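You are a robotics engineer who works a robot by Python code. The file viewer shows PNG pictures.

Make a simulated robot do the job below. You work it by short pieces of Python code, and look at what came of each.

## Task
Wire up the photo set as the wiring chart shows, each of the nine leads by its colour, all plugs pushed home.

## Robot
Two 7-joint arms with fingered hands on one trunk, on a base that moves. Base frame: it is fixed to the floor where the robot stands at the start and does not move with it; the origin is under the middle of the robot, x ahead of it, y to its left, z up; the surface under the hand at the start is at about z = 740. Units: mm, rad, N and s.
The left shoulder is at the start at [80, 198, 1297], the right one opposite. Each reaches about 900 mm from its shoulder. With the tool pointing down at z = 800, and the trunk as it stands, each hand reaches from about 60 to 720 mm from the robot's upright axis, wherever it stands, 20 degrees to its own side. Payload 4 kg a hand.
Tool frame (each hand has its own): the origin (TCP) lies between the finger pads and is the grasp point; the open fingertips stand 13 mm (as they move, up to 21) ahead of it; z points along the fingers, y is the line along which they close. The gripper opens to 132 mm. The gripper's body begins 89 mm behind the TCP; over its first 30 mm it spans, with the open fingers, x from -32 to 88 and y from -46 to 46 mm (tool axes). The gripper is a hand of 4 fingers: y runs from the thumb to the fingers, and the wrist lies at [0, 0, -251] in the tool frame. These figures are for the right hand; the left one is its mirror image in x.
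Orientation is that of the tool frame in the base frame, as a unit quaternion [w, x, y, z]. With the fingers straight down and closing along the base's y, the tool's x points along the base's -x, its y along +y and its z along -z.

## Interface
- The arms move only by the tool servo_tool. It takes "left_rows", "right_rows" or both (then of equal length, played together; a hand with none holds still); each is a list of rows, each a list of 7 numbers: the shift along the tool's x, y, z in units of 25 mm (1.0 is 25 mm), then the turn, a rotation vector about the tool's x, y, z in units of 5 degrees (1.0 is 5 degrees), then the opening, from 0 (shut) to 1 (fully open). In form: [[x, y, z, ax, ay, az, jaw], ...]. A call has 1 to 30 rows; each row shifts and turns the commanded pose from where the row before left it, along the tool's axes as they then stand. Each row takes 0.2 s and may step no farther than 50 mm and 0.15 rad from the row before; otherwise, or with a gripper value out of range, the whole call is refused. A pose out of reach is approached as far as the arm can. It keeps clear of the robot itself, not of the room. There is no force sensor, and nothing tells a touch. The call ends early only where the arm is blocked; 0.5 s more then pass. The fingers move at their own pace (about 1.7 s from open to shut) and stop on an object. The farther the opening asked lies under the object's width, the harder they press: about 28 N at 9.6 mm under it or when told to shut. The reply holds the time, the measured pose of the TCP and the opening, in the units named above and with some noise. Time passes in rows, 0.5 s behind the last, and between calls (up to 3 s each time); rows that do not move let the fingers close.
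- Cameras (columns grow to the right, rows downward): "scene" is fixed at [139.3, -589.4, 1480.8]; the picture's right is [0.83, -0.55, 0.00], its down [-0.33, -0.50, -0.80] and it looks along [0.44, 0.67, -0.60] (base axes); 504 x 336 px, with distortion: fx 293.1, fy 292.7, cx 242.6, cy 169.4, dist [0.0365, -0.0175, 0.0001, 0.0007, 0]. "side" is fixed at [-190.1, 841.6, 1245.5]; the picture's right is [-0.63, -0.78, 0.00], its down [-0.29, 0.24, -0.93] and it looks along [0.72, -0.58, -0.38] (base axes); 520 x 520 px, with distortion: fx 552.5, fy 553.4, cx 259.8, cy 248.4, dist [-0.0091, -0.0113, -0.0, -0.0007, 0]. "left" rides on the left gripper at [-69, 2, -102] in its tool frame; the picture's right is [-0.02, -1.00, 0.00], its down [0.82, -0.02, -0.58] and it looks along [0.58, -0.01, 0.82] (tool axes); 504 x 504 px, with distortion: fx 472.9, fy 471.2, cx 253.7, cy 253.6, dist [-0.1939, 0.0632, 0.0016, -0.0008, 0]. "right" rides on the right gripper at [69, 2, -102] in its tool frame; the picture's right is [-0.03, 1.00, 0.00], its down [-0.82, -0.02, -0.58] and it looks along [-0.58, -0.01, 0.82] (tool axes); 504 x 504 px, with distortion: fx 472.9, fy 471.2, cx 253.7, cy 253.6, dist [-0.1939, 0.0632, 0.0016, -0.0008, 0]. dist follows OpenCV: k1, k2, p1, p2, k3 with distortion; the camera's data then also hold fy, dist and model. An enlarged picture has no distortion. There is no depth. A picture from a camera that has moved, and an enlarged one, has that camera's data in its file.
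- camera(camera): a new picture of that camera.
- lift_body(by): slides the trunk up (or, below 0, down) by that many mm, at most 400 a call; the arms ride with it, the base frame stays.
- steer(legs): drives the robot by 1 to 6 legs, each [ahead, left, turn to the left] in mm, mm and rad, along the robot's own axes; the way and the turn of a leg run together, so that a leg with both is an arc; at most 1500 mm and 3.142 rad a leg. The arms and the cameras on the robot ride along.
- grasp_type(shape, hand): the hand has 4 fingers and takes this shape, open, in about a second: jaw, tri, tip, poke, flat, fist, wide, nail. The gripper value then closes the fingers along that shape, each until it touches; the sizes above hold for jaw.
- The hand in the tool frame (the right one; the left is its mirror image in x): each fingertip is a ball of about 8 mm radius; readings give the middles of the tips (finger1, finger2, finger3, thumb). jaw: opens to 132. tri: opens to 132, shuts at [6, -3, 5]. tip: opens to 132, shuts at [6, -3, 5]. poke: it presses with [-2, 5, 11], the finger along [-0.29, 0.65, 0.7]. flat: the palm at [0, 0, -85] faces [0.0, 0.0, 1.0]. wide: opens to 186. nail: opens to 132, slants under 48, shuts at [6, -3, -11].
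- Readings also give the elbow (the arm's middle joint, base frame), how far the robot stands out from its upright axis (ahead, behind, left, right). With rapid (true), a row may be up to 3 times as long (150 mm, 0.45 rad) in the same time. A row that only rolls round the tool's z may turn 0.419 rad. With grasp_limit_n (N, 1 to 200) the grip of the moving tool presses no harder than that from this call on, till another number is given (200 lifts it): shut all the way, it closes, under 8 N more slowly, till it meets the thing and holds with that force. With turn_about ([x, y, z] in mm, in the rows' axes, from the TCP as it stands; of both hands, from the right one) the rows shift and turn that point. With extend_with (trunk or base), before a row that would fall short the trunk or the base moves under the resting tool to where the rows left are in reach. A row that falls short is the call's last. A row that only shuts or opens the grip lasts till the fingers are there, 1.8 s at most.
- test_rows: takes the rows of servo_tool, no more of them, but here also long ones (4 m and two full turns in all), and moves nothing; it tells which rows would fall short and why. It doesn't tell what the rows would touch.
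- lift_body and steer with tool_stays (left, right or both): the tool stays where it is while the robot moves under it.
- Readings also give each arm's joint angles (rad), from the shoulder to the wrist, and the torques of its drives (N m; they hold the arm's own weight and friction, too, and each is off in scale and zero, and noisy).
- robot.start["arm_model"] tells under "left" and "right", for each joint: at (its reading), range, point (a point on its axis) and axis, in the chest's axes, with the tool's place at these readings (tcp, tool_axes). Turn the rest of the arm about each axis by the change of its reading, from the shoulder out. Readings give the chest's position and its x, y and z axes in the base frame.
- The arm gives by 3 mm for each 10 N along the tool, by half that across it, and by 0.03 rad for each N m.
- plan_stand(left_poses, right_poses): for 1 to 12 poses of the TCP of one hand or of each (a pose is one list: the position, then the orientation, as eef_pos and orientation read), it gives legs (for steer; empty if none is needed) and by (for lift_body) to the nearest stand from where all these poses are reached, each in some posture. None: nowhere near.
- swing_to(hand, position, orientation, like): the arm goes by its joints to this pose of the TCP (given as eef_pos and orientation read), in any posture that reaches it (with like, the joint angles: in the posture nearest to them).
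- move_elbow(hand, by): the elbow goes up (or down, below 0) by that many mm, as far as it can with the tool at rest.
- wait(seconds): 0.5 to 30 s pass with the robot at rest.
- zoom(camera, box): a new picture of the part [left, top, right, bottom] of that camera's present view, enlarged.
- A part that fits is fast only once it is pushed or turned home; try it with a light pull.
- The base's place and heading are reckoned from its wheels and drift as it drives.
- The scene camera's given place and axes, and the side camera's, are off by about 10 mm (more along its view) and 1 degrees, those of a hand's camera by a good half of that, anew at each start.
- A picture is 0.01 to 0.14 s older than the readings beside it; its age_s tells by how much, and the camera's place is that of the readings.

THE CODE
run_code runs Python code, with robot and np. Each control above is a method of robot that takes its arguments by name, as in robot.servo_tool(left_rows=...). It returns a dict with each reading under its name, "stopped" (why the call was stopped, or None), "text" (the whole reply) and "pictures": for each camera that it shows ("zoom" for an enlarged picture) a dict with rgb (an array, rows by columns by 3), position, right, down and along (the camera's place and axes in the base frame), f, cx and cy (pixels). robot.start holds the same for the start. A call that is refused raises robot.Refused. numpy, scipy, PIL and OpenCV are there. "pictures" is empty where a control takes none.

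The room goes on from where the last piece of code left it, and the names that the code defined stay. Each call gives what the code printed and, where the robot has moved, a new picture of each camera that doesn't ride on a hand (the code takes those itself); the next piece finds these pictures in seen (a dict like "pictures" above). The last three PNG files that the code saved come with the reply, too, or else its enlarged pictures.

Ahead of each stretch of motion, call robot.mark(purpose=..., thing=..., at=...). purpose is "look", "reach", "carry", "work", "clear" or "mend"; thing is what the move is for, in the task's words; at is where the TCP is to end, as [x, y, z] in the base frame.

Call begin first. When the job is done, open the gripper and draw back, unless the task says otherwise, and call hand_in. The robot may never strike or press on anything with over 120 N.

Request:
begin()

```text
The code runs in /workdir/runs/start0.
t: 0.0
left_eef_pos: [440.5, 295.1, 974.2]
left_orientation: [-0.001, 0.0, 1.0, 0.001]
left_finger_gap: 131.8
left_shape: jaw
left_fingertips: [[-17.5, 74.0, 4.9], [18.5, 74.2, 4.5], [18.3, -74.0, 5.0], [-18.0, -74.1, 4.9]]
left_joint angles: [0.262, -0.517, 1.663, 0.916, 1.292, -2.859, 2.601]
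left_joint torques: [-0.23, 7.18, 18.61, 8.05, 0.1, 0.09, 0.16]
left_elbow: [163.8, 222.4, 1112.6]
right_eef_pos: [460.2, -23.4, 975.4]
right_orientation: [0.0, 0.001, 1.0, -0.001]
right_finger_gap: 131.8
right_shape: jaw
right_fingertips: [[18.3, 74.5, 5.1], [-17.3, 74.4, 4.9], [-18.0, -73.5, 4.7], [18.3, -73.9, 5.9]]
right_joint angles: [-0.433, -0.253, 1.497, 0.819, 1.845, 2.861, 0.707]
right_joint torques: [0.37, 11.04, 12.46, 6.32, -0.05, -0.01, 0.02]
right_elbow: [200.8, -144.8, 1115.2]
trunk travel left (down, up): [-706.0, 134.0]
robot x, y, heading: [-1.9, -0.0, 0.001]
stands out: [535.0, 275.0, 378.0, 287.0]
chest position: [1.9, 0.5, 1296.0]
chest axes: [[1.0, 0.0, -0.0018], [0.0, 1.0, -0.0006], [0.0018, 0.0006, 1.0]]
at 0 s; pictures: scene, side
```

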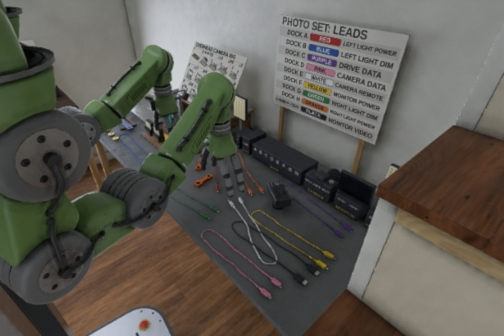

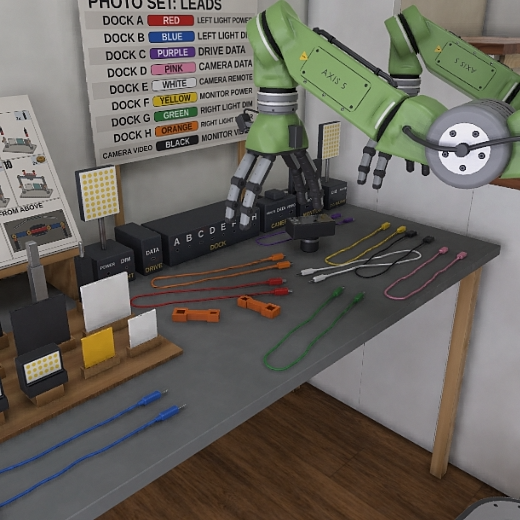

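```python
from PIL import Image
import json
def save(p,name):
    Image.fromarray(np.asarray(p['rgb']).astype(np.uint8)).save(name)
print(robot.start.keys())
print(robot.start['arm_model'])
r=robot.zoom(camera='scene',box=[265,5,415,150]); save(r['pictures']['zoom'],'a.png'); print(r['text'])
print({k:v for k,v in r['pictures']['zoom'].items() if k!='rgb'}, r['pictures']['zoom']['rgb'].shape)
L0=robot.camera(camera='left')['pictures']['left']; save(L0,'b.png')
R0=robot.camera(camera='right')['pictures']['right']; save(R0,'c.png')
print({k:v for k,v in L0.items() if k!='rgb'})
```

```text
dict_keys(['stopped', 'text', 't', 'left_eef_pos', 'left_orientation', 'left_finger_gap', 'left_shape', 'left_fingertips', 'left_joint angles', 'left_joint torques', 'left_elbow', 'right_eef_pos', 'right_orientation', 'right_finger_gap', 'right_shape', 'right_fingertips', 'right_joint angles', 'right_joint torques', 'right_elbow', 'trunk travel left (down, up)', 'robot x, y, heading', 'stands out', 'chest position', 'chest axes', 'pictures', 'arm_model'])
{'left': {'at': [0.26162, -0.51662, 1.66278, 0.91595, 1.29154, -2.85815, 2.60072], 'range': [[-1.8675, 1.8675], [-1.15192, 2.16421], [-0.45379, 1.65806], [0.03491, 2.56563], [-2.86234, 2.86234], [-2.86234, 2.86234], [-3.00197, 3.00197]], 'point': [[77.5, 196.7, 100.4], [77.7, 196.7, 0.4], [-2.2, 175.4, -145.8], [160.1, 218.8, -181.8], [259.6, 245.5, -167.3], [436.1, 292.7, -69.1], [436.4, 292.9, -139.1]], 'axis': [[-0.0018, -0.0006, 1.0], [0.2587, -0.966, -0.0001], [0.2587, -0.966, -0.0001], [0.2587, -0.966, -0.0001], [-0.8508, -0.2278, -0.4735], [-0.7445, -0.4465, 0.4963], [-0.0038, -0.0023, 1.0]], 'slides': [False, False, False, False, False, False, False], 'tcp': [437.1, 293.3, -320.4], 'tool_axes': [[-1.0, 0.0007, -0.0038], [0.0007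, 1.0, 0.0023], [0.0038, 0.0023, -1.0]]}, 'right': {'at': [-0.43197, -0.25395, 1.49784, 0.81769, 1.84569, 2.86077, 0.70721], 'range': [[-1.8675, 1.8675], [-1.15192, 2.16421], [-0.45379, 1.65806], [0.03491, 2.56563], [-2.86234, 2.86234], [-2.86234, 2.86234], [-3.00197, 3.00197]], 'point': [[77.5, -198.4, 100.2], [77.7, -198.3, 0.2], [39.7, -215.9, -162.5], [194.6, -144.4, -182.0], [288.2, -101.3, -167.5], [454.2, -24.7, -69.4], [454.4, -24.7, -139.4]], 'axis': [[0.0018, 0.0006, -1.0], [0.4187, -0.9081, 0.0002], [0.4187, -0.9081, 0.0002], [0.4187, -0.9081, 0.0002], [0.8, 0.369, 0.4731], [0.6598, 0.563, -0.4977], [0.0031, 0.0008, -1.0]], 'slides': [False, False, False, False, False, False, False], 'tcp': [455.0, -24.5, -320.7], 'tool_axes': [[-1.0, 0.0001, -0.0031], [0.0001, 1.0, 0.0008], [0.0031, 0.0008, -1.0]]}}
2.31 times; it has an f, cx and cy of its own
{'position': array([ 139.3, -589.4, 1480.8]), 'right': array([ 0.8326, -0.5539,  0.    ]), 'down': array([-0.3318, -0.4987, -0.8008]), 'along': array([ 0.4435,  0.6667, -0.599 ]), 'f': 676.1, 'cx': 29.9, 'cy': 376.0, 'age_s': 0.044} (332, 504, 3)
{'position': array([ 509.1,  294.7, 1077.9]), 'right': array([ 0.0232, -0.9997, -0.0012]), 'down': array([-0.8166, -0.0196,  0.5768]), 'along': array([-0.5766, -0.0124, -0.8169]), 'f': 472.9, 'cx': 253.7, 'cy': 253.6, 'fy': 471.2, 'dist': array([-0.1939,  0.0632,  0.0016, -0.0008,  0.    ]), 'model': 'radial', 'age_s': 0.039}
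at 0 s; pictures: a.png, b.png, c.png
```

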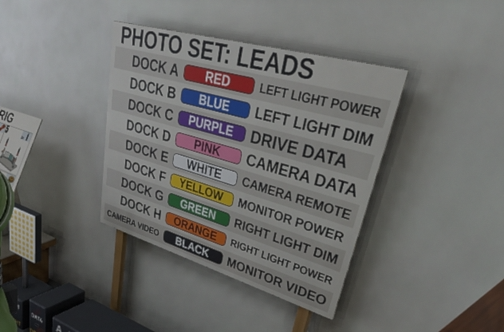

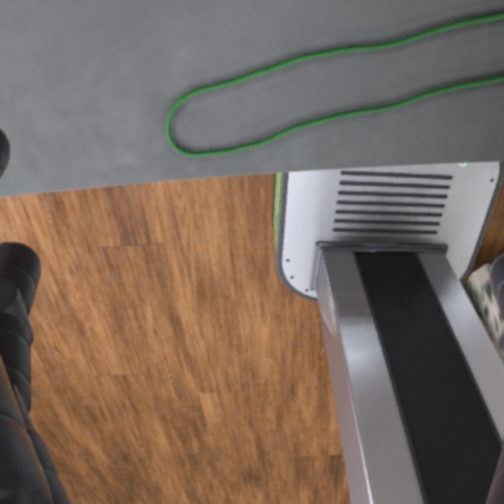

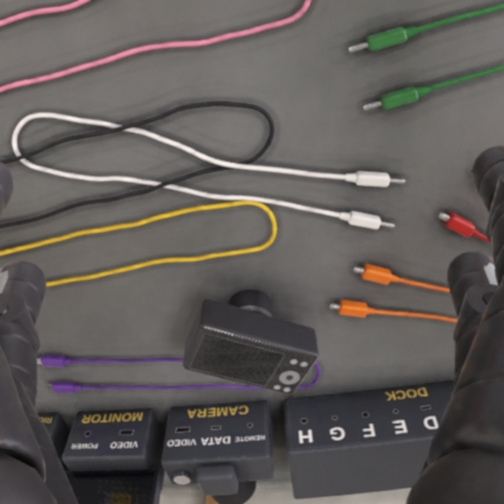

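```python
def z(cam,box,name,rot=False):
    p=robot.zoom(camera=cam,box=box)['pictures']['zoom']
    im=Image.fromarray(np.asarray(p['rgb']).astype(np.uint8))
    if rot: im=im.rotate(180)
    im.save(name); return p
p1=z('side',[60,160,240,340],'a.png')
p2=z('side',[200,160,380,340],'b.png')
p3=z('scene',[190,110,390,310],'c.png')
```

```text
at 0 s; pictures: a.png, b.png, c.png
```

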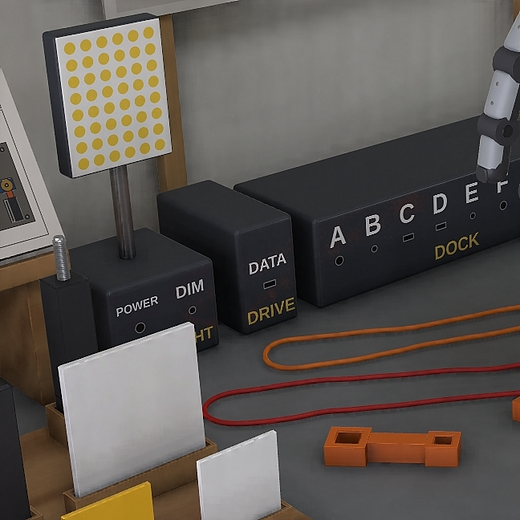

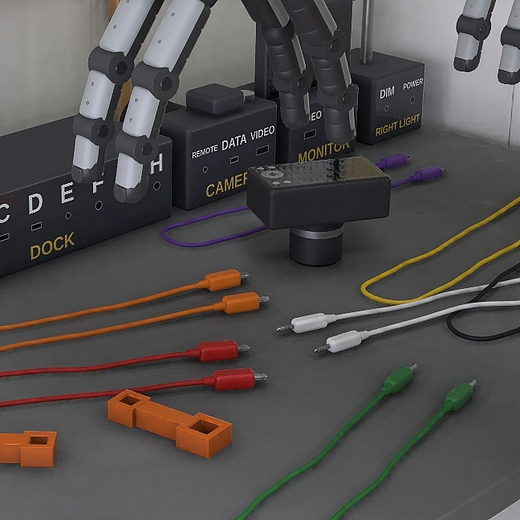

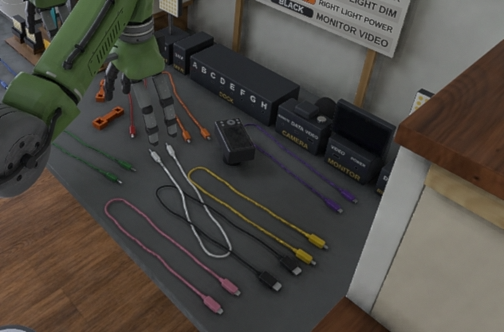

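```python
p4=z('right',[40,360,180,500],'a.png',True)
p5=z('right',[155,360,295,500],'b.png',True)
p6=z('right',[280,340,440,500],'c.png',True)
```

```text
at 0 s; pictures: a.png, b.png, c.png
```

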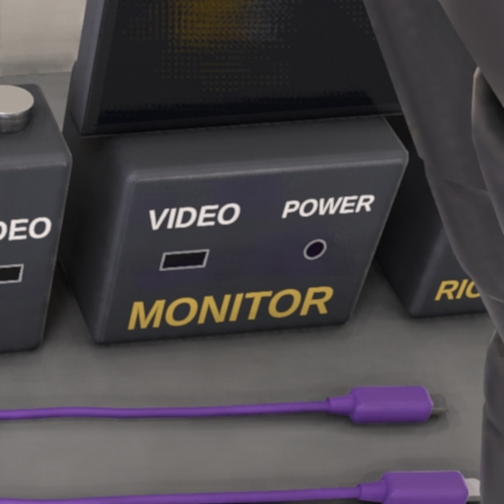

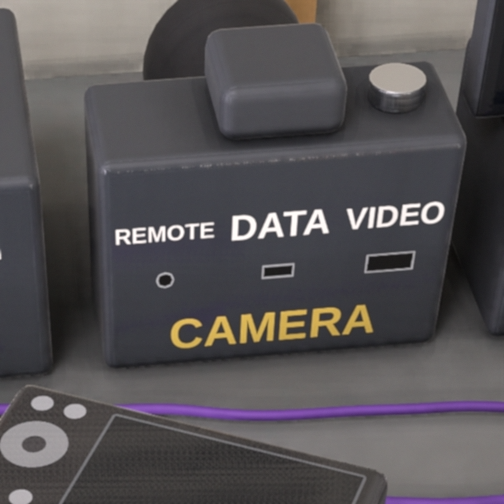

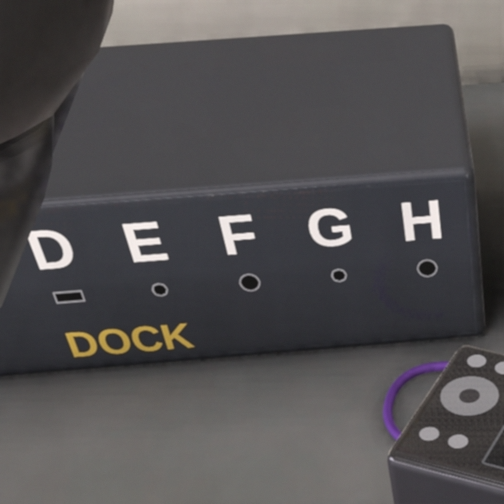

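```python
import cv2
from scipy.spatial.transform import Rotation as Rot
def K(p): return np.array([[p['f'],0,p['cx']],[0,p.get('fy',p['f']),p['cy']],[0,0,1.]])
def RC(p):
    M=np.array([p['right'],p['down'],p['along']],float)
    u,s,vt=np.linalg.svd(M); return u@vt
def ray(p,uv):
    uv=np.array(uv,float).reshape(-1,1,2)
    d=p.get('dist',None)
    d=np.zeros(5) if d is None else np.array(d,float)
    n=cv2.undistortPointsIter(uv,K(p),d,None,None,(cv2.TERM_CRITERIA_COUNT|cv2.TERM_CRITERIA_EPS,50,1e-9)).reshape(-1,2)
    v=np.c_[n,np.ones(len(n))]@RC(p)
    v/=np.linalg.norm(v,axis=1)[:,None]
    return v if len(v)>1 else v[0]
def onz(p,uv,zz):
    v=ray(p,uv); o=np.array(p['position'],float)
    t=(zz-o[2])/v[...,2]
    return o+v*t[...,None] if v.ndim>1 else o+v*t
def proj(p,P):
    P=np.array(P,float).reshape(-1,3)
    c=(P-p['position'])@RC(p).T
    d=p.get('dist',None); d=np.zeros(5) if d is None else np.array(d,float)
    uv,_=cv2.projectPoints(c,np.zeros(3),np.zeros(3),K(p),d)
    uv=uv.reshape(-1,2); return uv if len(uv)>1 else uv[0]
def tri(obs):
    A=np.zeros((3,3));b=np.zeros(3)
    for p,uv in obs:
        v=ray(p,uv);M=np.eye(3)-np.outer(v,v);A+=M;b+=M@p['position']
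    X=np.linalg.solve(A,b)
    res=[np.linalg.norm(np.cross(ray(p,uv),X-p['position'])) for p,uv in obs]
    return X,res
np.set_printoptions(precision=1,suppress=True,linewidth=150)
S0=robot.start['pictures']
print(S0.keys())
print('E',tri([(p6,(503-160,503-289)),(p1,(473,216))]))
print('D',tri([(p6,(503-69,503-296)),(p1,(440,227))]))
print('remote',tri([(p5,(503-164,503-280)),(p2,(205,169))]))
print('data',tri([(p5,(503-278,503-271)),(p2,(234,159))]))
print('video',tri([(p5,(503-389,503-262)),(p2,(262,151))]))
print('monvideo',tri([(p4,(503-184,503-260)),(p2,(310,134))]))
p7=z('side',[0,330,260,520],'a.png')
p8=z('side',[300,180,510,390],'b.png')
p9=z('scene',[70,80,250,260],'c.png')
```

```text
dict_keys(['scene', 'right', 'left', 'side'])
E (array([825.8, 126. , 771.3]), [np.float64(3.8684602681146956), np.float64(3.868460268114905)])
D (array([823.9, 160.5, 770.4]), [np.float64(4.018893484798355), np.float64(4.018893484798223)])
remote (array([839.6, -34.6, 773.9]), [np.float64(4.0405392265039195), np.float64(4.040539226504036)])
data (array([843.3, -72.5, 774.2]), [np.float64(4.1328185656131895), np.float64(4.132818565613255)])
video (array([ 847.4, -110. ,  773.5]), [np.float64(3.4931916403373244), np.float64(3.4931916403370606)])
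monvideo (array([ 851.7, -175.7,  775.6]), [np.float64(3.6593781360398348), np.float64(3.6593781360401443)])
at 0 s; pictures: a.png, b.png, c.png
```

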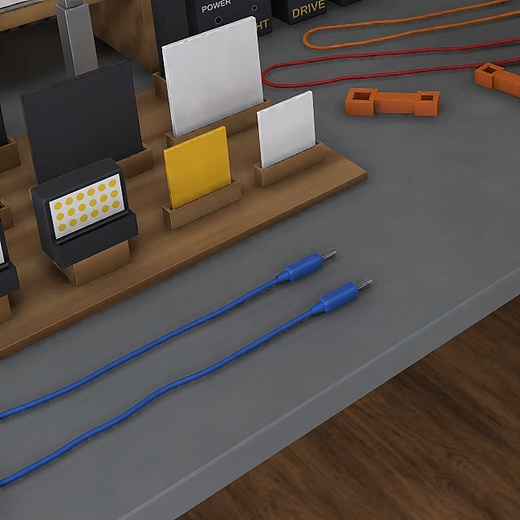

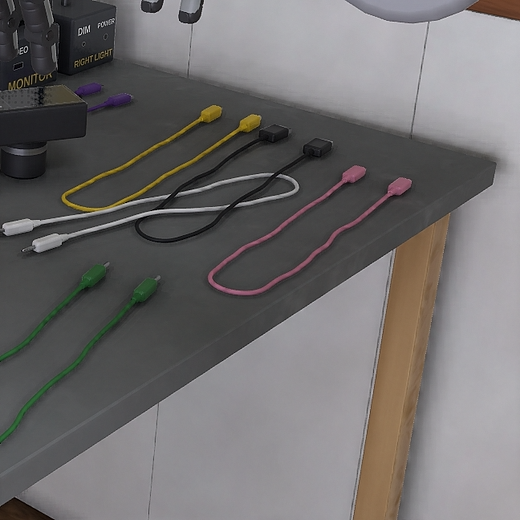

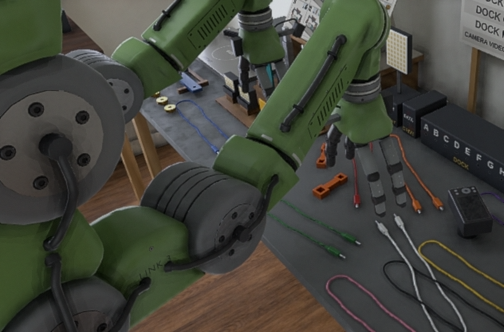

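```python
from PIL import ImageDraw
def ortho(p,x0,x1,y0,y1,zz,s=1.0,grid=50,valid=False):
    # image: up=+x, left=+y
    xs=np.arange(x1,x0,-1/s); ys=np.arange(y1,y0,-1/s)
    X,Y=np.meshgrid(xs,ys,indexing='ij')
    P=np.c_[X.ravel(),Y.ravel(),np.full(X.size,zz)]
    c=(P-p['position'])@RC(p).T
    n=c[:,:2]/c[:,2:3]; r2=(n**2).sum(1)
    d=p.get('dist',None); d=np.zeros(5) if d is None else np.array(d,float)
    k=1+d[0]*r2+d[1]*r2**2
    u=n[:,0]*k+2*d[2]*n[:,0]*n[:,1]+d[3]*(r2+2*n[:,0]**2)
    v=n[:,1]*k+d[2]*(r2+2*n[:,1]**2)+2*d[3]*n[:,0]*n[:,1]
    u=u*p['f']+p['cx']; v=v*p.get('fy',p['f'])+p['cy']
    u[(c[:,2]<0)|(r2>1.5)]=-10
    im=cv2.remap(np.asarray(p['rgb']).astype(np.uint8),u.reshape(X.shape).astype(np.float32),v.reshape(X.shape).astype(np.float32),cv2.INTER_LINEAR)
    if valid: return im
    I=Image.fromarray(im); D=ImageDraw.Draw(I,'RGBA')
    if grid:
        for x in np.arange(np.ceil(x0/grid)*grid,x1,grid):
            D.line([(0,(x1-x)*s),(I.width,(x1-x)*s)],fill=(0,255,255,60)); D.text((2,(x1-x)*s),str(int(x)),fill=(0,255,255,255))
        for y in np.arange(np.ceil(y0/grid)*grid,y1,grid):
            D.line([((y1-y)*s,0),((y1-y)*s,I.height)],fill=(0,255,255,60)); D.text(((y1-y)*s+1,2),str(int(y)),fill=(0,255,255,255))
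    return I
ortho(S0['side'],300,1000,-500,900,745,0.9).save('a.png')
ortho(S0['scene'],300,1000,-500,900,745,0.9).save('b.png')
ortho(R0,300,1000,-500,400,745,1.2).save('c.png')
```

```text
at 0 s; pictures: a.png, b.png, c.png
```

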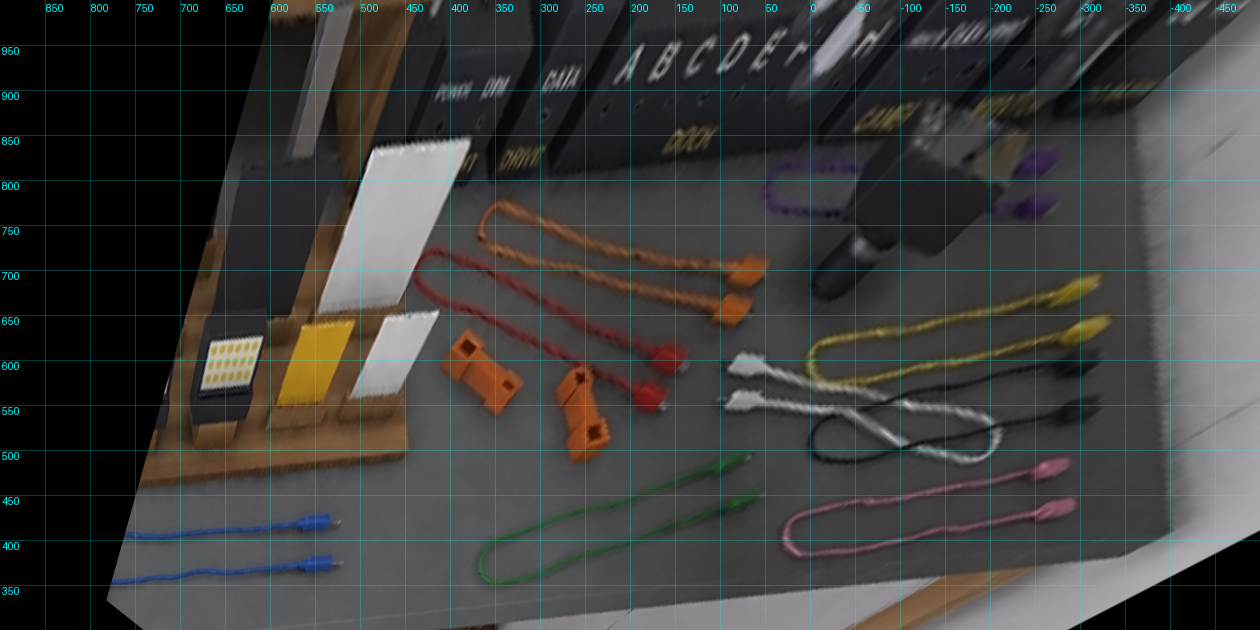

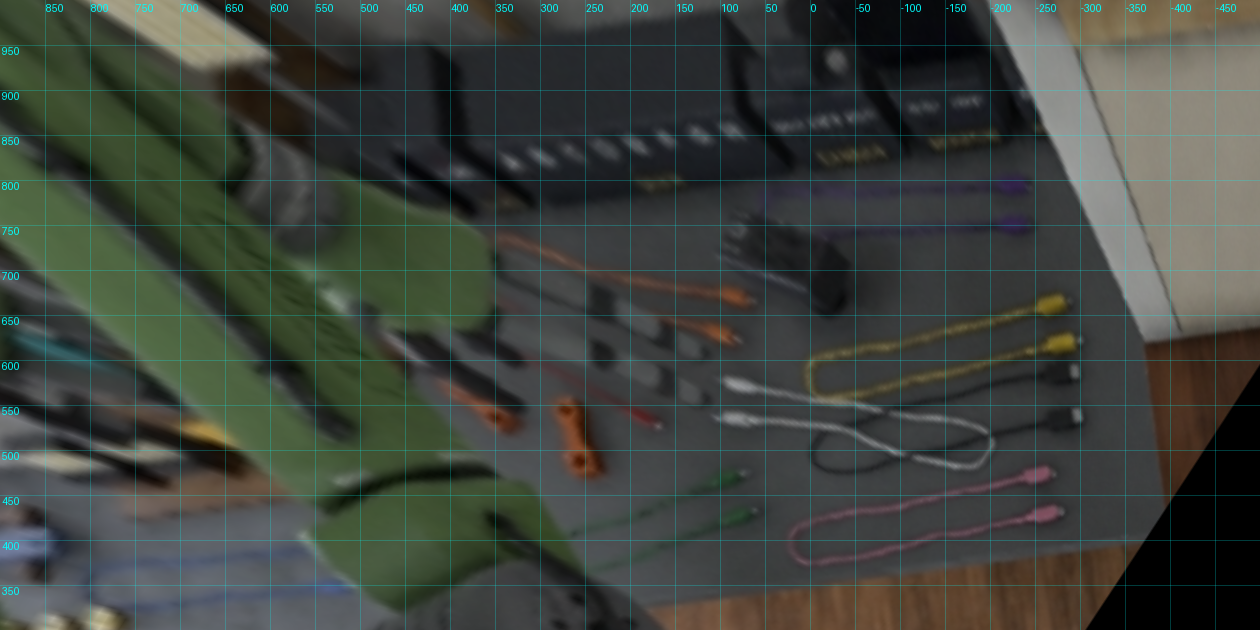

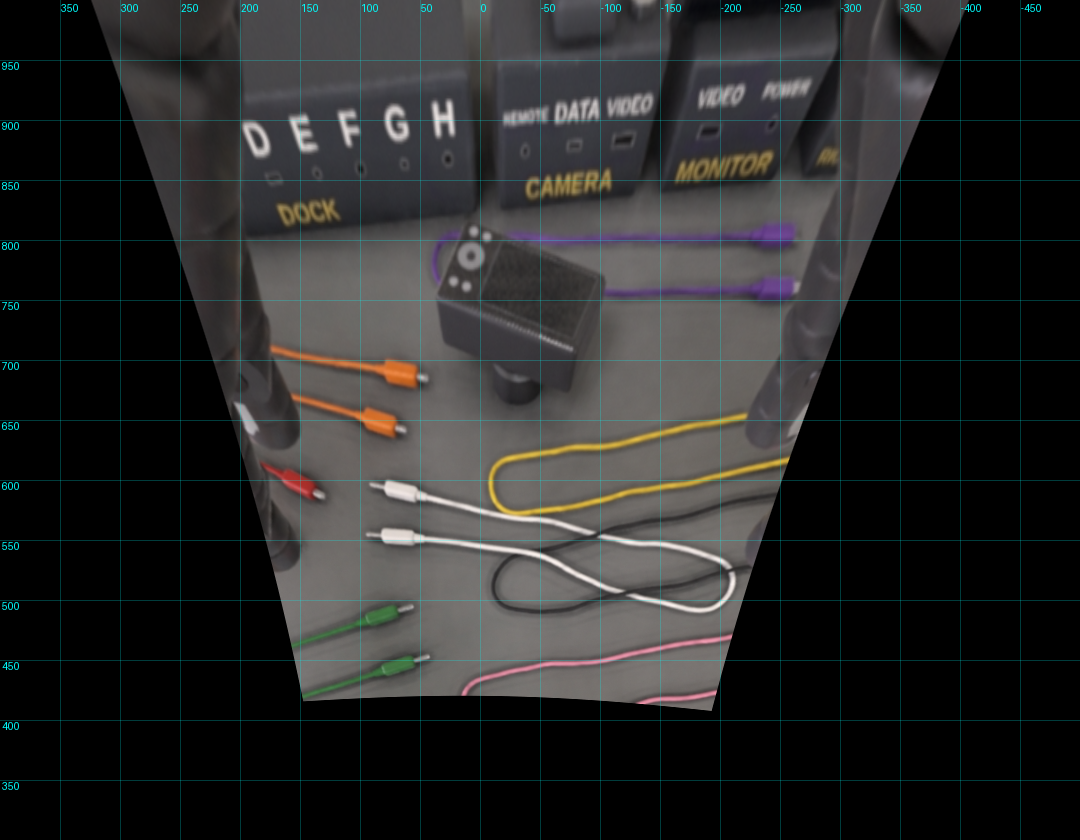

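```python
pa=z('scene',[280,100,504,336],'a.png')
pb=z('side',[300,0,520,260],'b.png')
Image.fromarray(S0['scene']['rgb'].astype(np.uint8)).resize((1008,672),Image.LANCZOS).save('c.png')
```

```text
at 0 s; pictures: a.png, b.png, c.png
```

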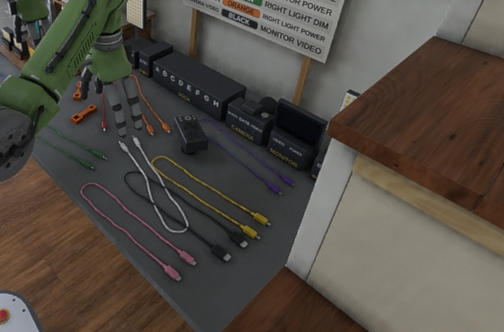

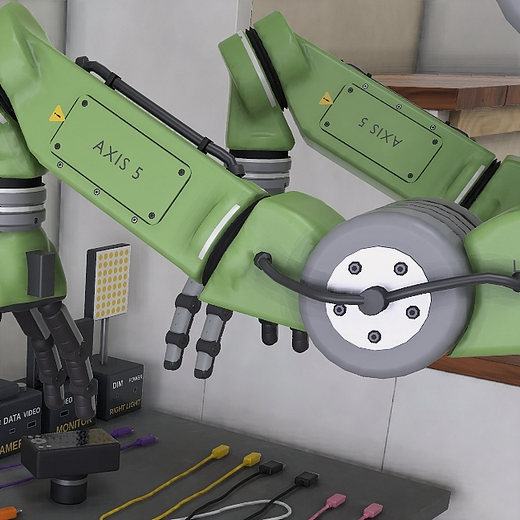

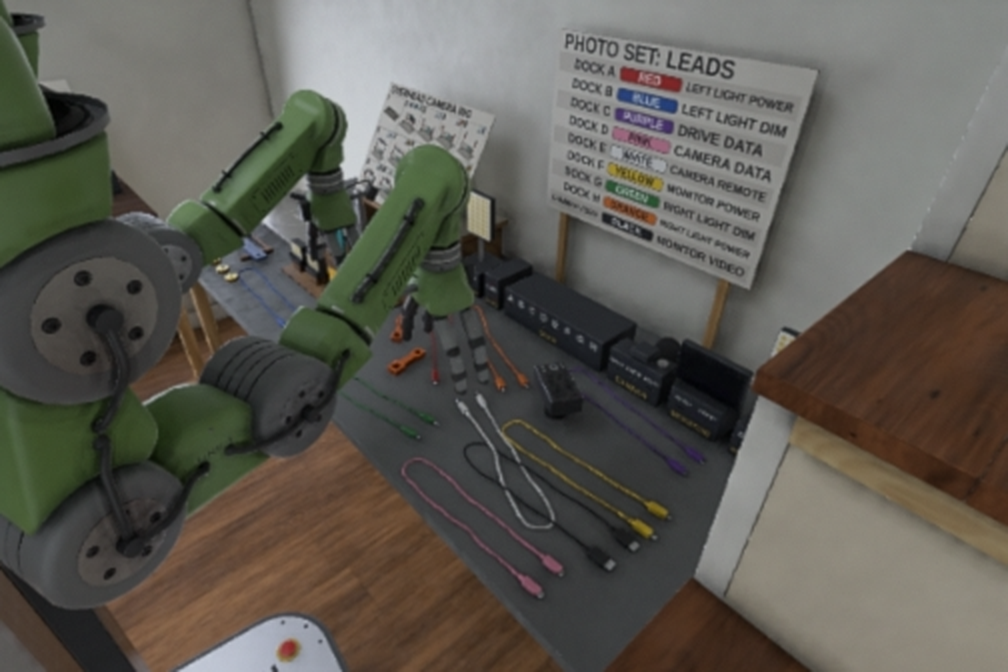

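```python
sc=S0['scene']; sd=S0['side']
th=np.radians(7); ex=np.array([np.cos(th),np.sin(th),0]); ey=np.array([-np.sin(th),np.cos(th),0]); ez=np.array([0,0,1.])
def onplane(p,uv,P0,n):
    v=ray(p,uv);o=np.array(p['position']);return o+v*((np.array(P0)-o)@n)/(v@n)
for yy in (-400,-450,-500):
    P0=[400,yy,0]
    print(yy,'shelf corner',onplane(sc,(378,187),P0,ey),'shelf back',onplane(sc,(455,125),P0,ey),'counter/side',onplane(sc,(347,290),P0,ey),'counter front',onplane(sc,(300,335),P0,ey))
    print('   side: shelf front',onplane(pb,(495,90),P0,ey),'counter',onplane(pb,(440,358),P0,ey),onplane(pb,(519,380),P0,ey))
print('table corner',onz(sd,(500,247),740),onz(sc,(282,333),740))
# light panel
print(onplane(pb,(98,250),[905,-320,0],ex),onplane(pb,(131,312),[905,-320,0],ex))
print('base front', onz(L0,(460,165),250),onz(L0,(280,175),250),onz(sc,(170,320),250))
print(robot.plan_stand(right_poses=[[815,20,775,0,0,1,0],[850,-340,775,0,0,1,0],[435,-262,750,0,0.707,0.707,0],[810,160,775,0,0,1,0]],left_poses=[[770,450,775,0,1,0,0],[800,196,775,0,1,0,0],[370,550,750,0,0.707,0.707,0]]))
```

```text
-400 shelf corner [ 585.2 -377.3 1122.7] shelf back [ 943.7 -333.2 1126.1] counter/side [ 627.3 -372.1  730. ] counter front [ 427.2 -396.7  761.3]
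   side: shelf front [ 434.4 -395.8 1203.6] counter [ 445.4 -394.4  904.5] [ 354.4 -405.6  895.8]
-450 shelf corner [ 443.6 -444.7 1236.4] shelf back [ 688.2 -414.6 1238.8] counter/side [ 472.3 -441.1  968.5] counter front [ 335.7 -457.9  989.9]
   side: shelf front [ 458.2 -442.9 1202. ] counter [ 469.6 -441.5  891.5] [ 375.1 -453.1  882.5]
-500 shelf corner [ 301.9 -512.  1350.2] shelf back [ 432.6 -496.  1351.5] counter/side [ 317.2 -510.2 1207. ] counter front [ 244.3 -519.1 1218.5]
   side: shelf front [ 482.  -489.9 1200.5] counter [ 493.8 -488.5  878.5] [ 395.8 -500.5  869.2]
table corner [ 408.7 -400.8  740. ] [ 402.8 -363.9  740. ]
[ 899.2 -273.1  985.1] [ 909.8 -359.1  883.8]
base front [ 149.2 -119.3  250. ] [112.1 235.7 250. ] [224.9  81.1 250. ]
{'stopped': None, 'text': 'legs: [[375.0, 75.0, 0.0]]\nby: -100.0', 'legs': [[375.0, 75.0, 0.0]], 'by': -100.0, 'pictures': {}}
at 0 s; pictures: scene, side
```

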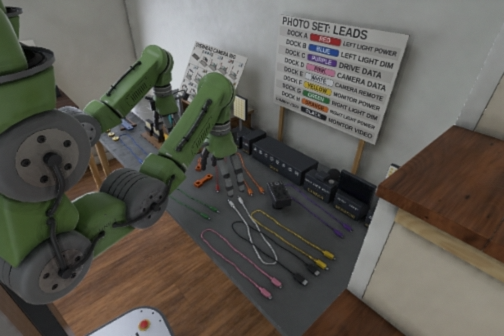

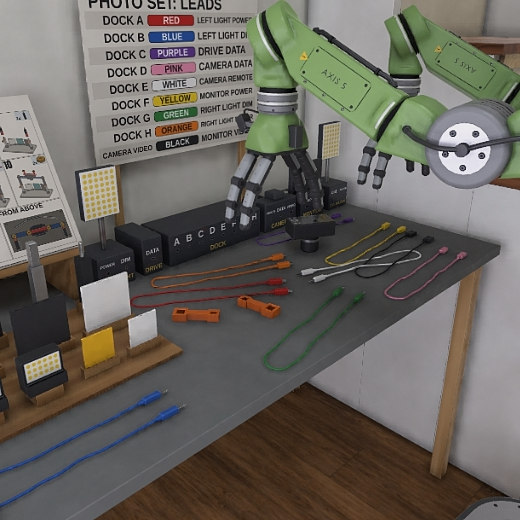

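```python
from scipy.optimize import least_squares
AM=robot.start['arm_model']
def fk(side,q,allpts=False):
    m=AM[side]; Rm=np.eye(3); t=np.zeros(3); pts=[]
    for i in range(7):
        a=np.array(m['axis'][i]); a=a/np.linalg.norm(a); p=np.array(m['point'][i])
        pts.append(Rm@p+t)
        Ri=Rot.from_rotvec(a*(q[i]-m['at'][i])).as_matrix()
        t=Rm@(p-Ri@p)+t; Rm=Rm@Ri
    P=Rm@np.array(m['tcp'])+t; RR=Rm@np.array(m['tool_axes']).T
    return (P,RR,np.array(pts)) if allpts else (P,RR)
def ik(side,P,RR,q0):
    m=AM[side]; lo,hi=np.array(m['range']).T
    q0=np.clip(q0,lo+1e-3,hi-1e-3)
    def f(q):
        p,r=fk(side,q)
        return np.r_[(p-P),300*Rot.from_matrix(r@RR.T).as_rotvec(),0.3*(q-q0)]
    s=least_squares(f,q0,bounds=(lo,hi),max_nfev=60)
    return s.x,np.linalg.norm(s.fun[:6])
def Rtool(side,yaw,tilt):
    # camera on the near side, plug direction = yaw, fingers leaning forward by tilt
    d=np.array([np.cos(yaw),np.sin(yaw),0]); zt=np.sin(tilt)*d-np.cos(tilt)*ez
    back=-np.cos(tilt)*d-np.sin(tilt)*ez
    xt=back if side=='right' else -back
    return np.c_[xt,np.cross(zt,xt),zt]
np.set_printoptions(precision=2,suppress=True,linewidth=150)
for dz in (0,-100,-200):
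  for tilt in (0,15):
    out=[]
    for r_ in (60,120,200,300,400,500,550,600,650,700):
        P=np.array([77.5+r_,-198,760-1296-dz])
        q,e=ik('right',P,Rtool('right',0,np.radians(tilt)),np.array(AM['right']['at']))
        pts=fk('right',q,True)[2]
        out.append(f"{r_}:{e:.0f}/z{pts[2:4,2].min()+1296+dz:.0f}")
    print(dz,tilt,out)
```

```text
0 0 ['60:0/z1079', '120:0/z1059', '200:0/z1036', '300:0/z1022', '400:0/z1029', '500:0/z1059', '550:0/z1091', '600:14/z1149', '650:50/z1155', '700:87/z1160']
0 15 ['60:0/z1122', '120:0/z1081', '200:0/z1056', '300:0/z1023', '400:0/z1016', '500:0/z1032', '550:0/z1049', '600:0/z1077', '650:6/z1143', '700:45/z1148']
-100 0 ['60:0/z983', '120:0/z958', '200:0/z944', '300:0/z942', '400:0/z954', '500:0/z982', '550:0/z1008', '600:0/z1050', '650:22/z1102', '700:60/z1105']
-100 15 ['60:35/z998', '120:0/z987', '200:0/z955', '300:0/z928', '400:0/z931', '500:0/z949', '550:0/z958', '600:0/z993', '650:0/z1030', '700:14/z1095']
-200 0 ['60:43/z863', '120:30/z858', '200:23/z870', '300:3/z895', '400:0/z910', '500:0/z925', '550:0/z944', '600:0/z978', '650:6/z1052', '700:45/z1053']
-200 15 ['60:71/z861', '120:26/z858', '200:0/z843', '300:0/z845', '400:0/z859', '500:0/z884', '550:0/z902', '600:0/z925', '650:0/z958', '700:0/z1020']
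at 0 s; pictures: none, as the robot has not moved
```

```python
robot.mark(purpose='reach',thing='first plug',at=[460,-23,975])
r=robot.grasp_type(shape='nail',hand='right'); print(r['text'])
save(robot.camera(camera='right')['pictures']['right'],'a.png')
pb=z('side',[330,100,440,210],'b.png')
pa=z('scene',[190,130,270,210],'c.png')
```

```text
t: 0.9
left_eef_pos: [440.2, 295.5, 974.4]
left_orientation: [-0.001, 0.0, 1.0, 0.0]
left_finger_gap: 131.8
left_shape: jaw
left_fingertips: [[-17.5, 74.0, 4.9], [18.5, 74.2, 4.5], [18.3, -74.0, 5.0], [-18.0, -74.1, 4.9]]
left_joint angles: [0.264, -0.517, 1.667, 0.913, 1.293, -2.859, 2.601]
left_joint torques: [-0.18, 7.01, 18.69, 8.23, 0.08, 0.07, 0.15]
left_elbow: [162.9, 218.7, 1114.1]
right_eef_pos: [460.6, -23.2, 975.4]
right_orientation: [-0.001, 0.001, 1.0, -0.002]
right_finger_gap: 131.8
right_shape: nail
right_fingertips: [[18.3, 74.5, 5.1], [-17.3, 74.4, 4.9], [-18.0, -73.5, 4.7], [18.3, -73.9, 5.9]]
right_joint angles: [-0.433, -0.251, 1.497, 0.813, 1.845, 2.861, 0.707]
right_joint torques: [0.16, 10.4, 12.42, 6.45, -0.05, 0.01, 0.04]
right_elbow: [200.8, -144.8, 1115.2]
trunk travel left (down, up): [-706.0, 134.0]
robot x, y, heading: [-1.9, -0.0, 0.001]
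stands out: [535.0, 275.0, 378.0, 287.0]
chest position: [2.0, 0.5, 1296.0]
chest axes: [[1.0, 0.0, -0.0018], [0.0, 1.0, -0.0006], [0.0018, 0.0006, 1.0]]
at 1 s; pictures: scene, side, a.png, b.png, c.png
```

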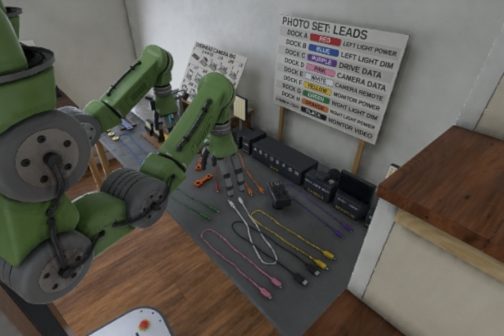

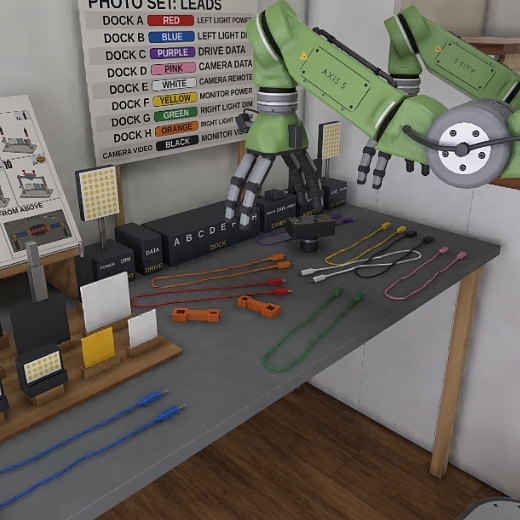

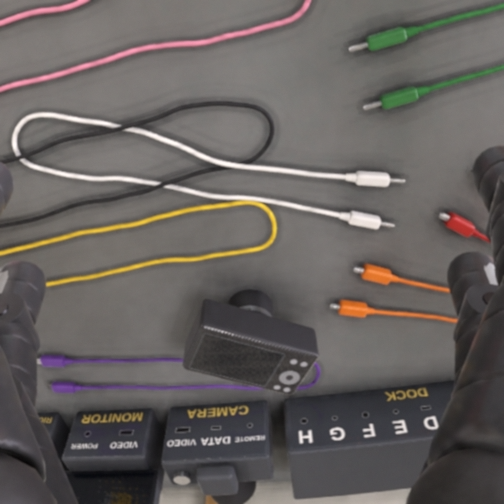

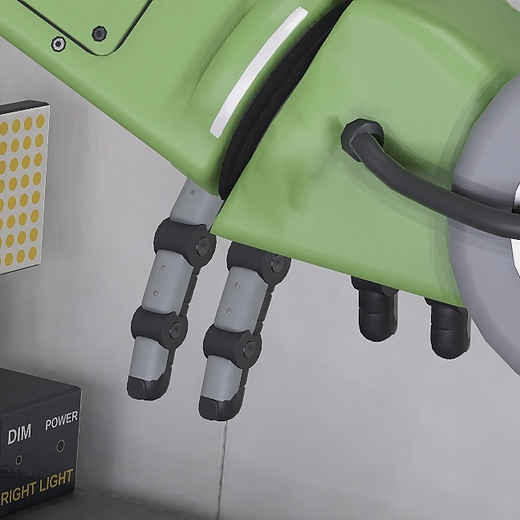

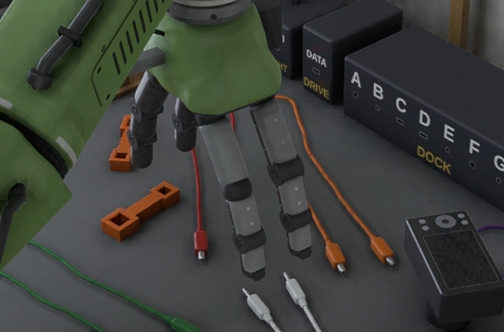

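```python
import pickle
def zz(cam,box): return robot.zoom(camera=cam,box=[float(b) for b in box])['pictures']['zoom']
def tile(ps,name,cols=2,rot=False,labels=None):
    ims=[Image.fromarray(np.asarray(p['rgb'] if isinstance(p,dict) else p).astype(np.uint8)) for p in ps]
    if rot: ims=[i.rotate(180) for i in ims]
    w=max(i.width for i in ims);h=max(i.height for i in ims)
    rows=(len(ims)+cols-1)//cols
    T=Image.new('RGB',(w*cols,h*rows))
    for k,i in enumerate(ims): T.paste(i,((k%cols)*w,(k//cols)*h))
    T.save(name)
SD=[zz('side',b) for b in ([88,215,175,302],[160,195,247,282],[225,160,312,247],[275,140,362,227])]
tile(SD,'a.png')
SC=[zz('scene',b) for b in ([225,120,309,176],[255,140,339,196],[295,170,379,226],[290,210,374,266])]
tile(SC,'b.png')
RZ=[zz('right',b) for b in ([50,390,150,490],[170,380,270,480],[280,370,380,470],[350,360,450,460])]
tile(RZ,'c.png')
for p in SD+SC+RZ: print(p['f'],p['cx'],p['cy'],p['rgb'].shape)
```

```text
3298.1 1026.2 199.6 (520, 520, 3)
3301.3 596.4 319.0 (520, 520, 3)
3301.3 207.9 527.8 (520, 520, 3)
3298.1 -90.8 647.0 (520, 520, 3)
1736.9 107.7 292.6 (332, 504, 3)
1734.4 -68.8 174.0 (332, 504, 3)
1736.9 -303.9 -3.5 (332, 504, 3)
1739.4 -275.0 -239.5 (332, 504, 3)
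2028.1 954.5 -601.2 (504, 504, 3)
2163.7 413.6 -588.1 (504, 504, 3)
2146.0 -111.7 -536.2 (504, 504, 3)
2096.2 -433.4 -481.5 (504, 504, 3)
at 1 s; pictures: a.png, b.png, c.png
```

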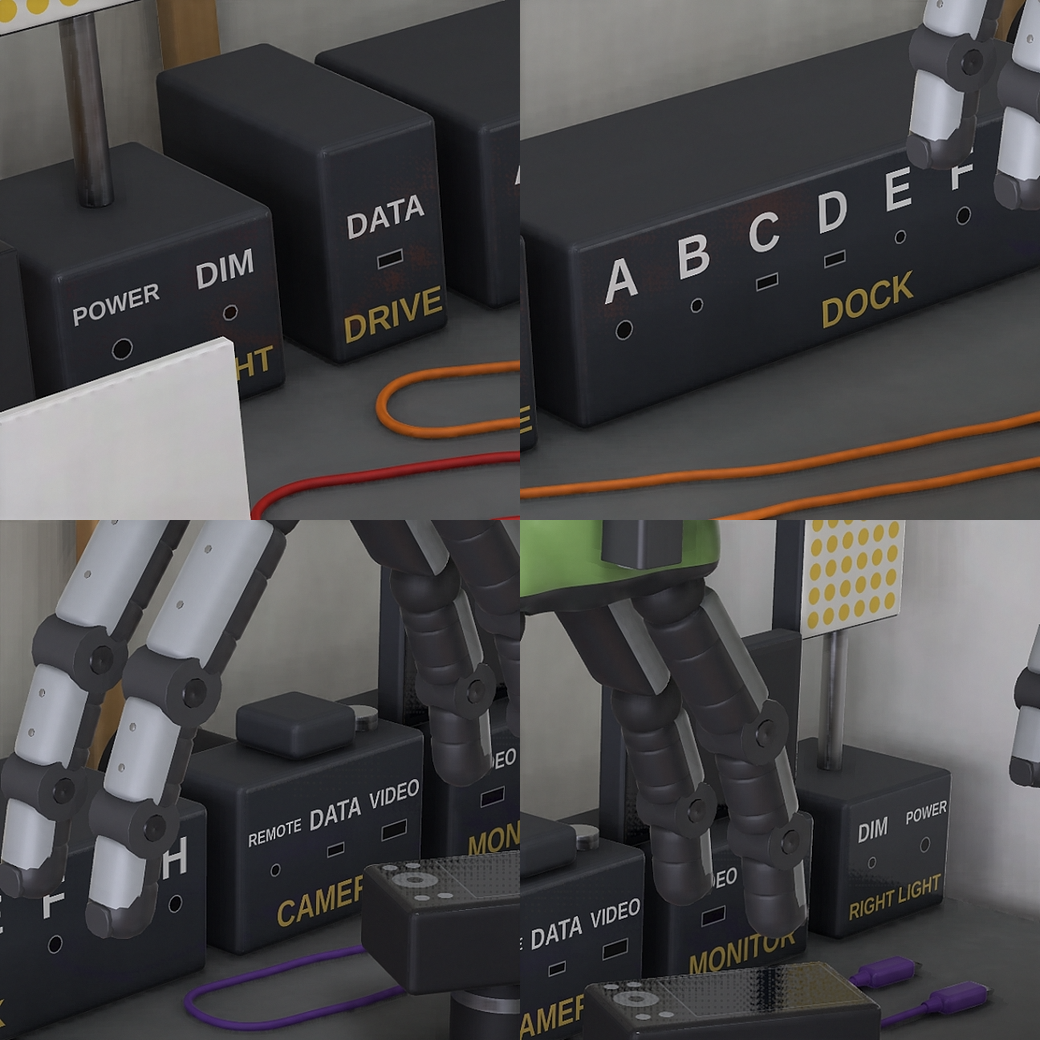

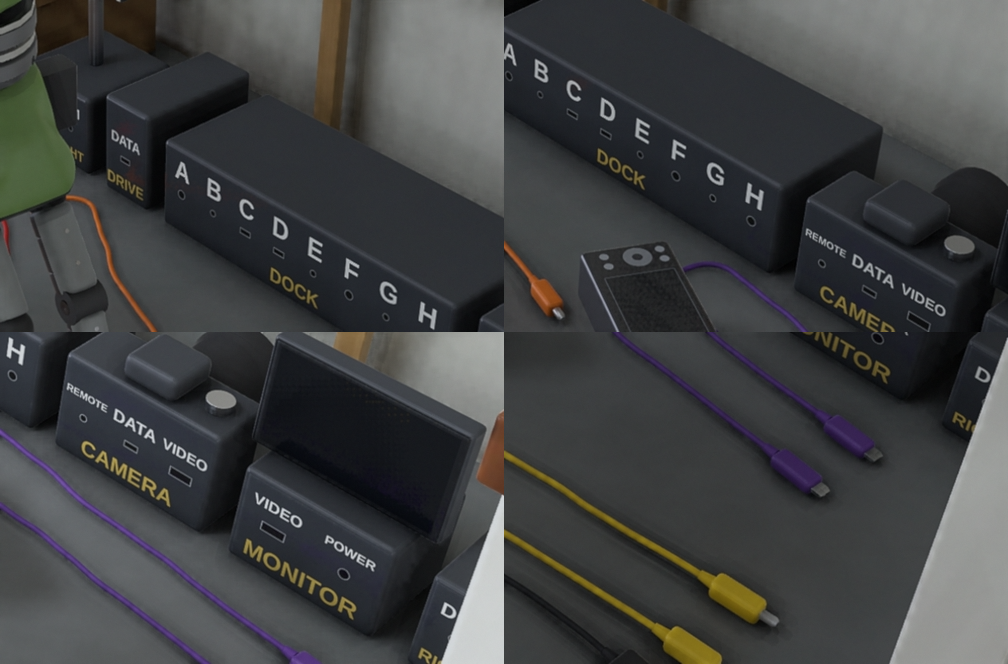

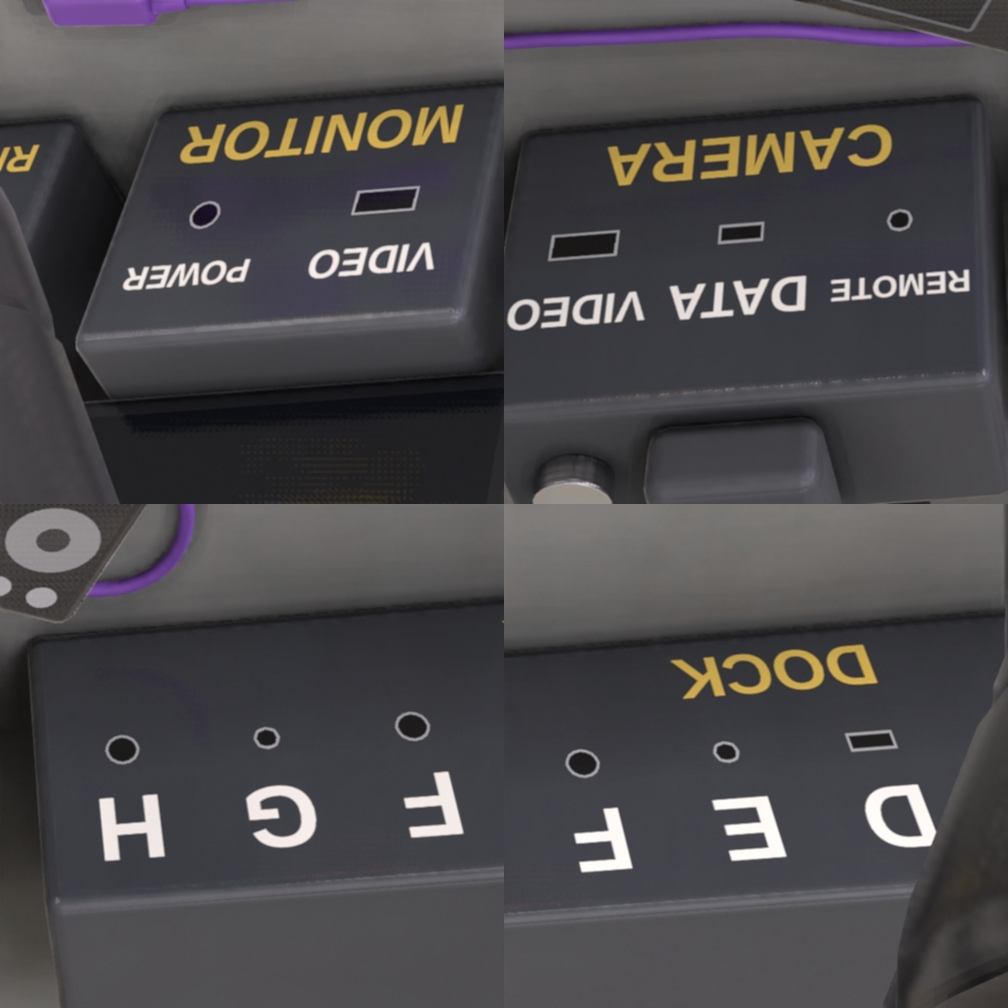

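```python
SD2=[zz('side',b) for b in ([255,235,342,322],[300,245,387,332],[375,195,462,282],[120,365,207,452])]
tile(SD2,'a.png')
SC2=[zz('scene',b) for b in ([195,170,279,226],[250,250,334,306],[290,235,374,291],[100,105,184,161])]
tile(SC2,'b.png')
RZ2=[zz('right',b) for b in ([335,20,435,120],[330,150,430,250],[315,240,415,340],[20,325,120,425])]
tile(RZ2,'c.png')
```

```text
at 1 s; pictures: a.png, b.png, c.png
```

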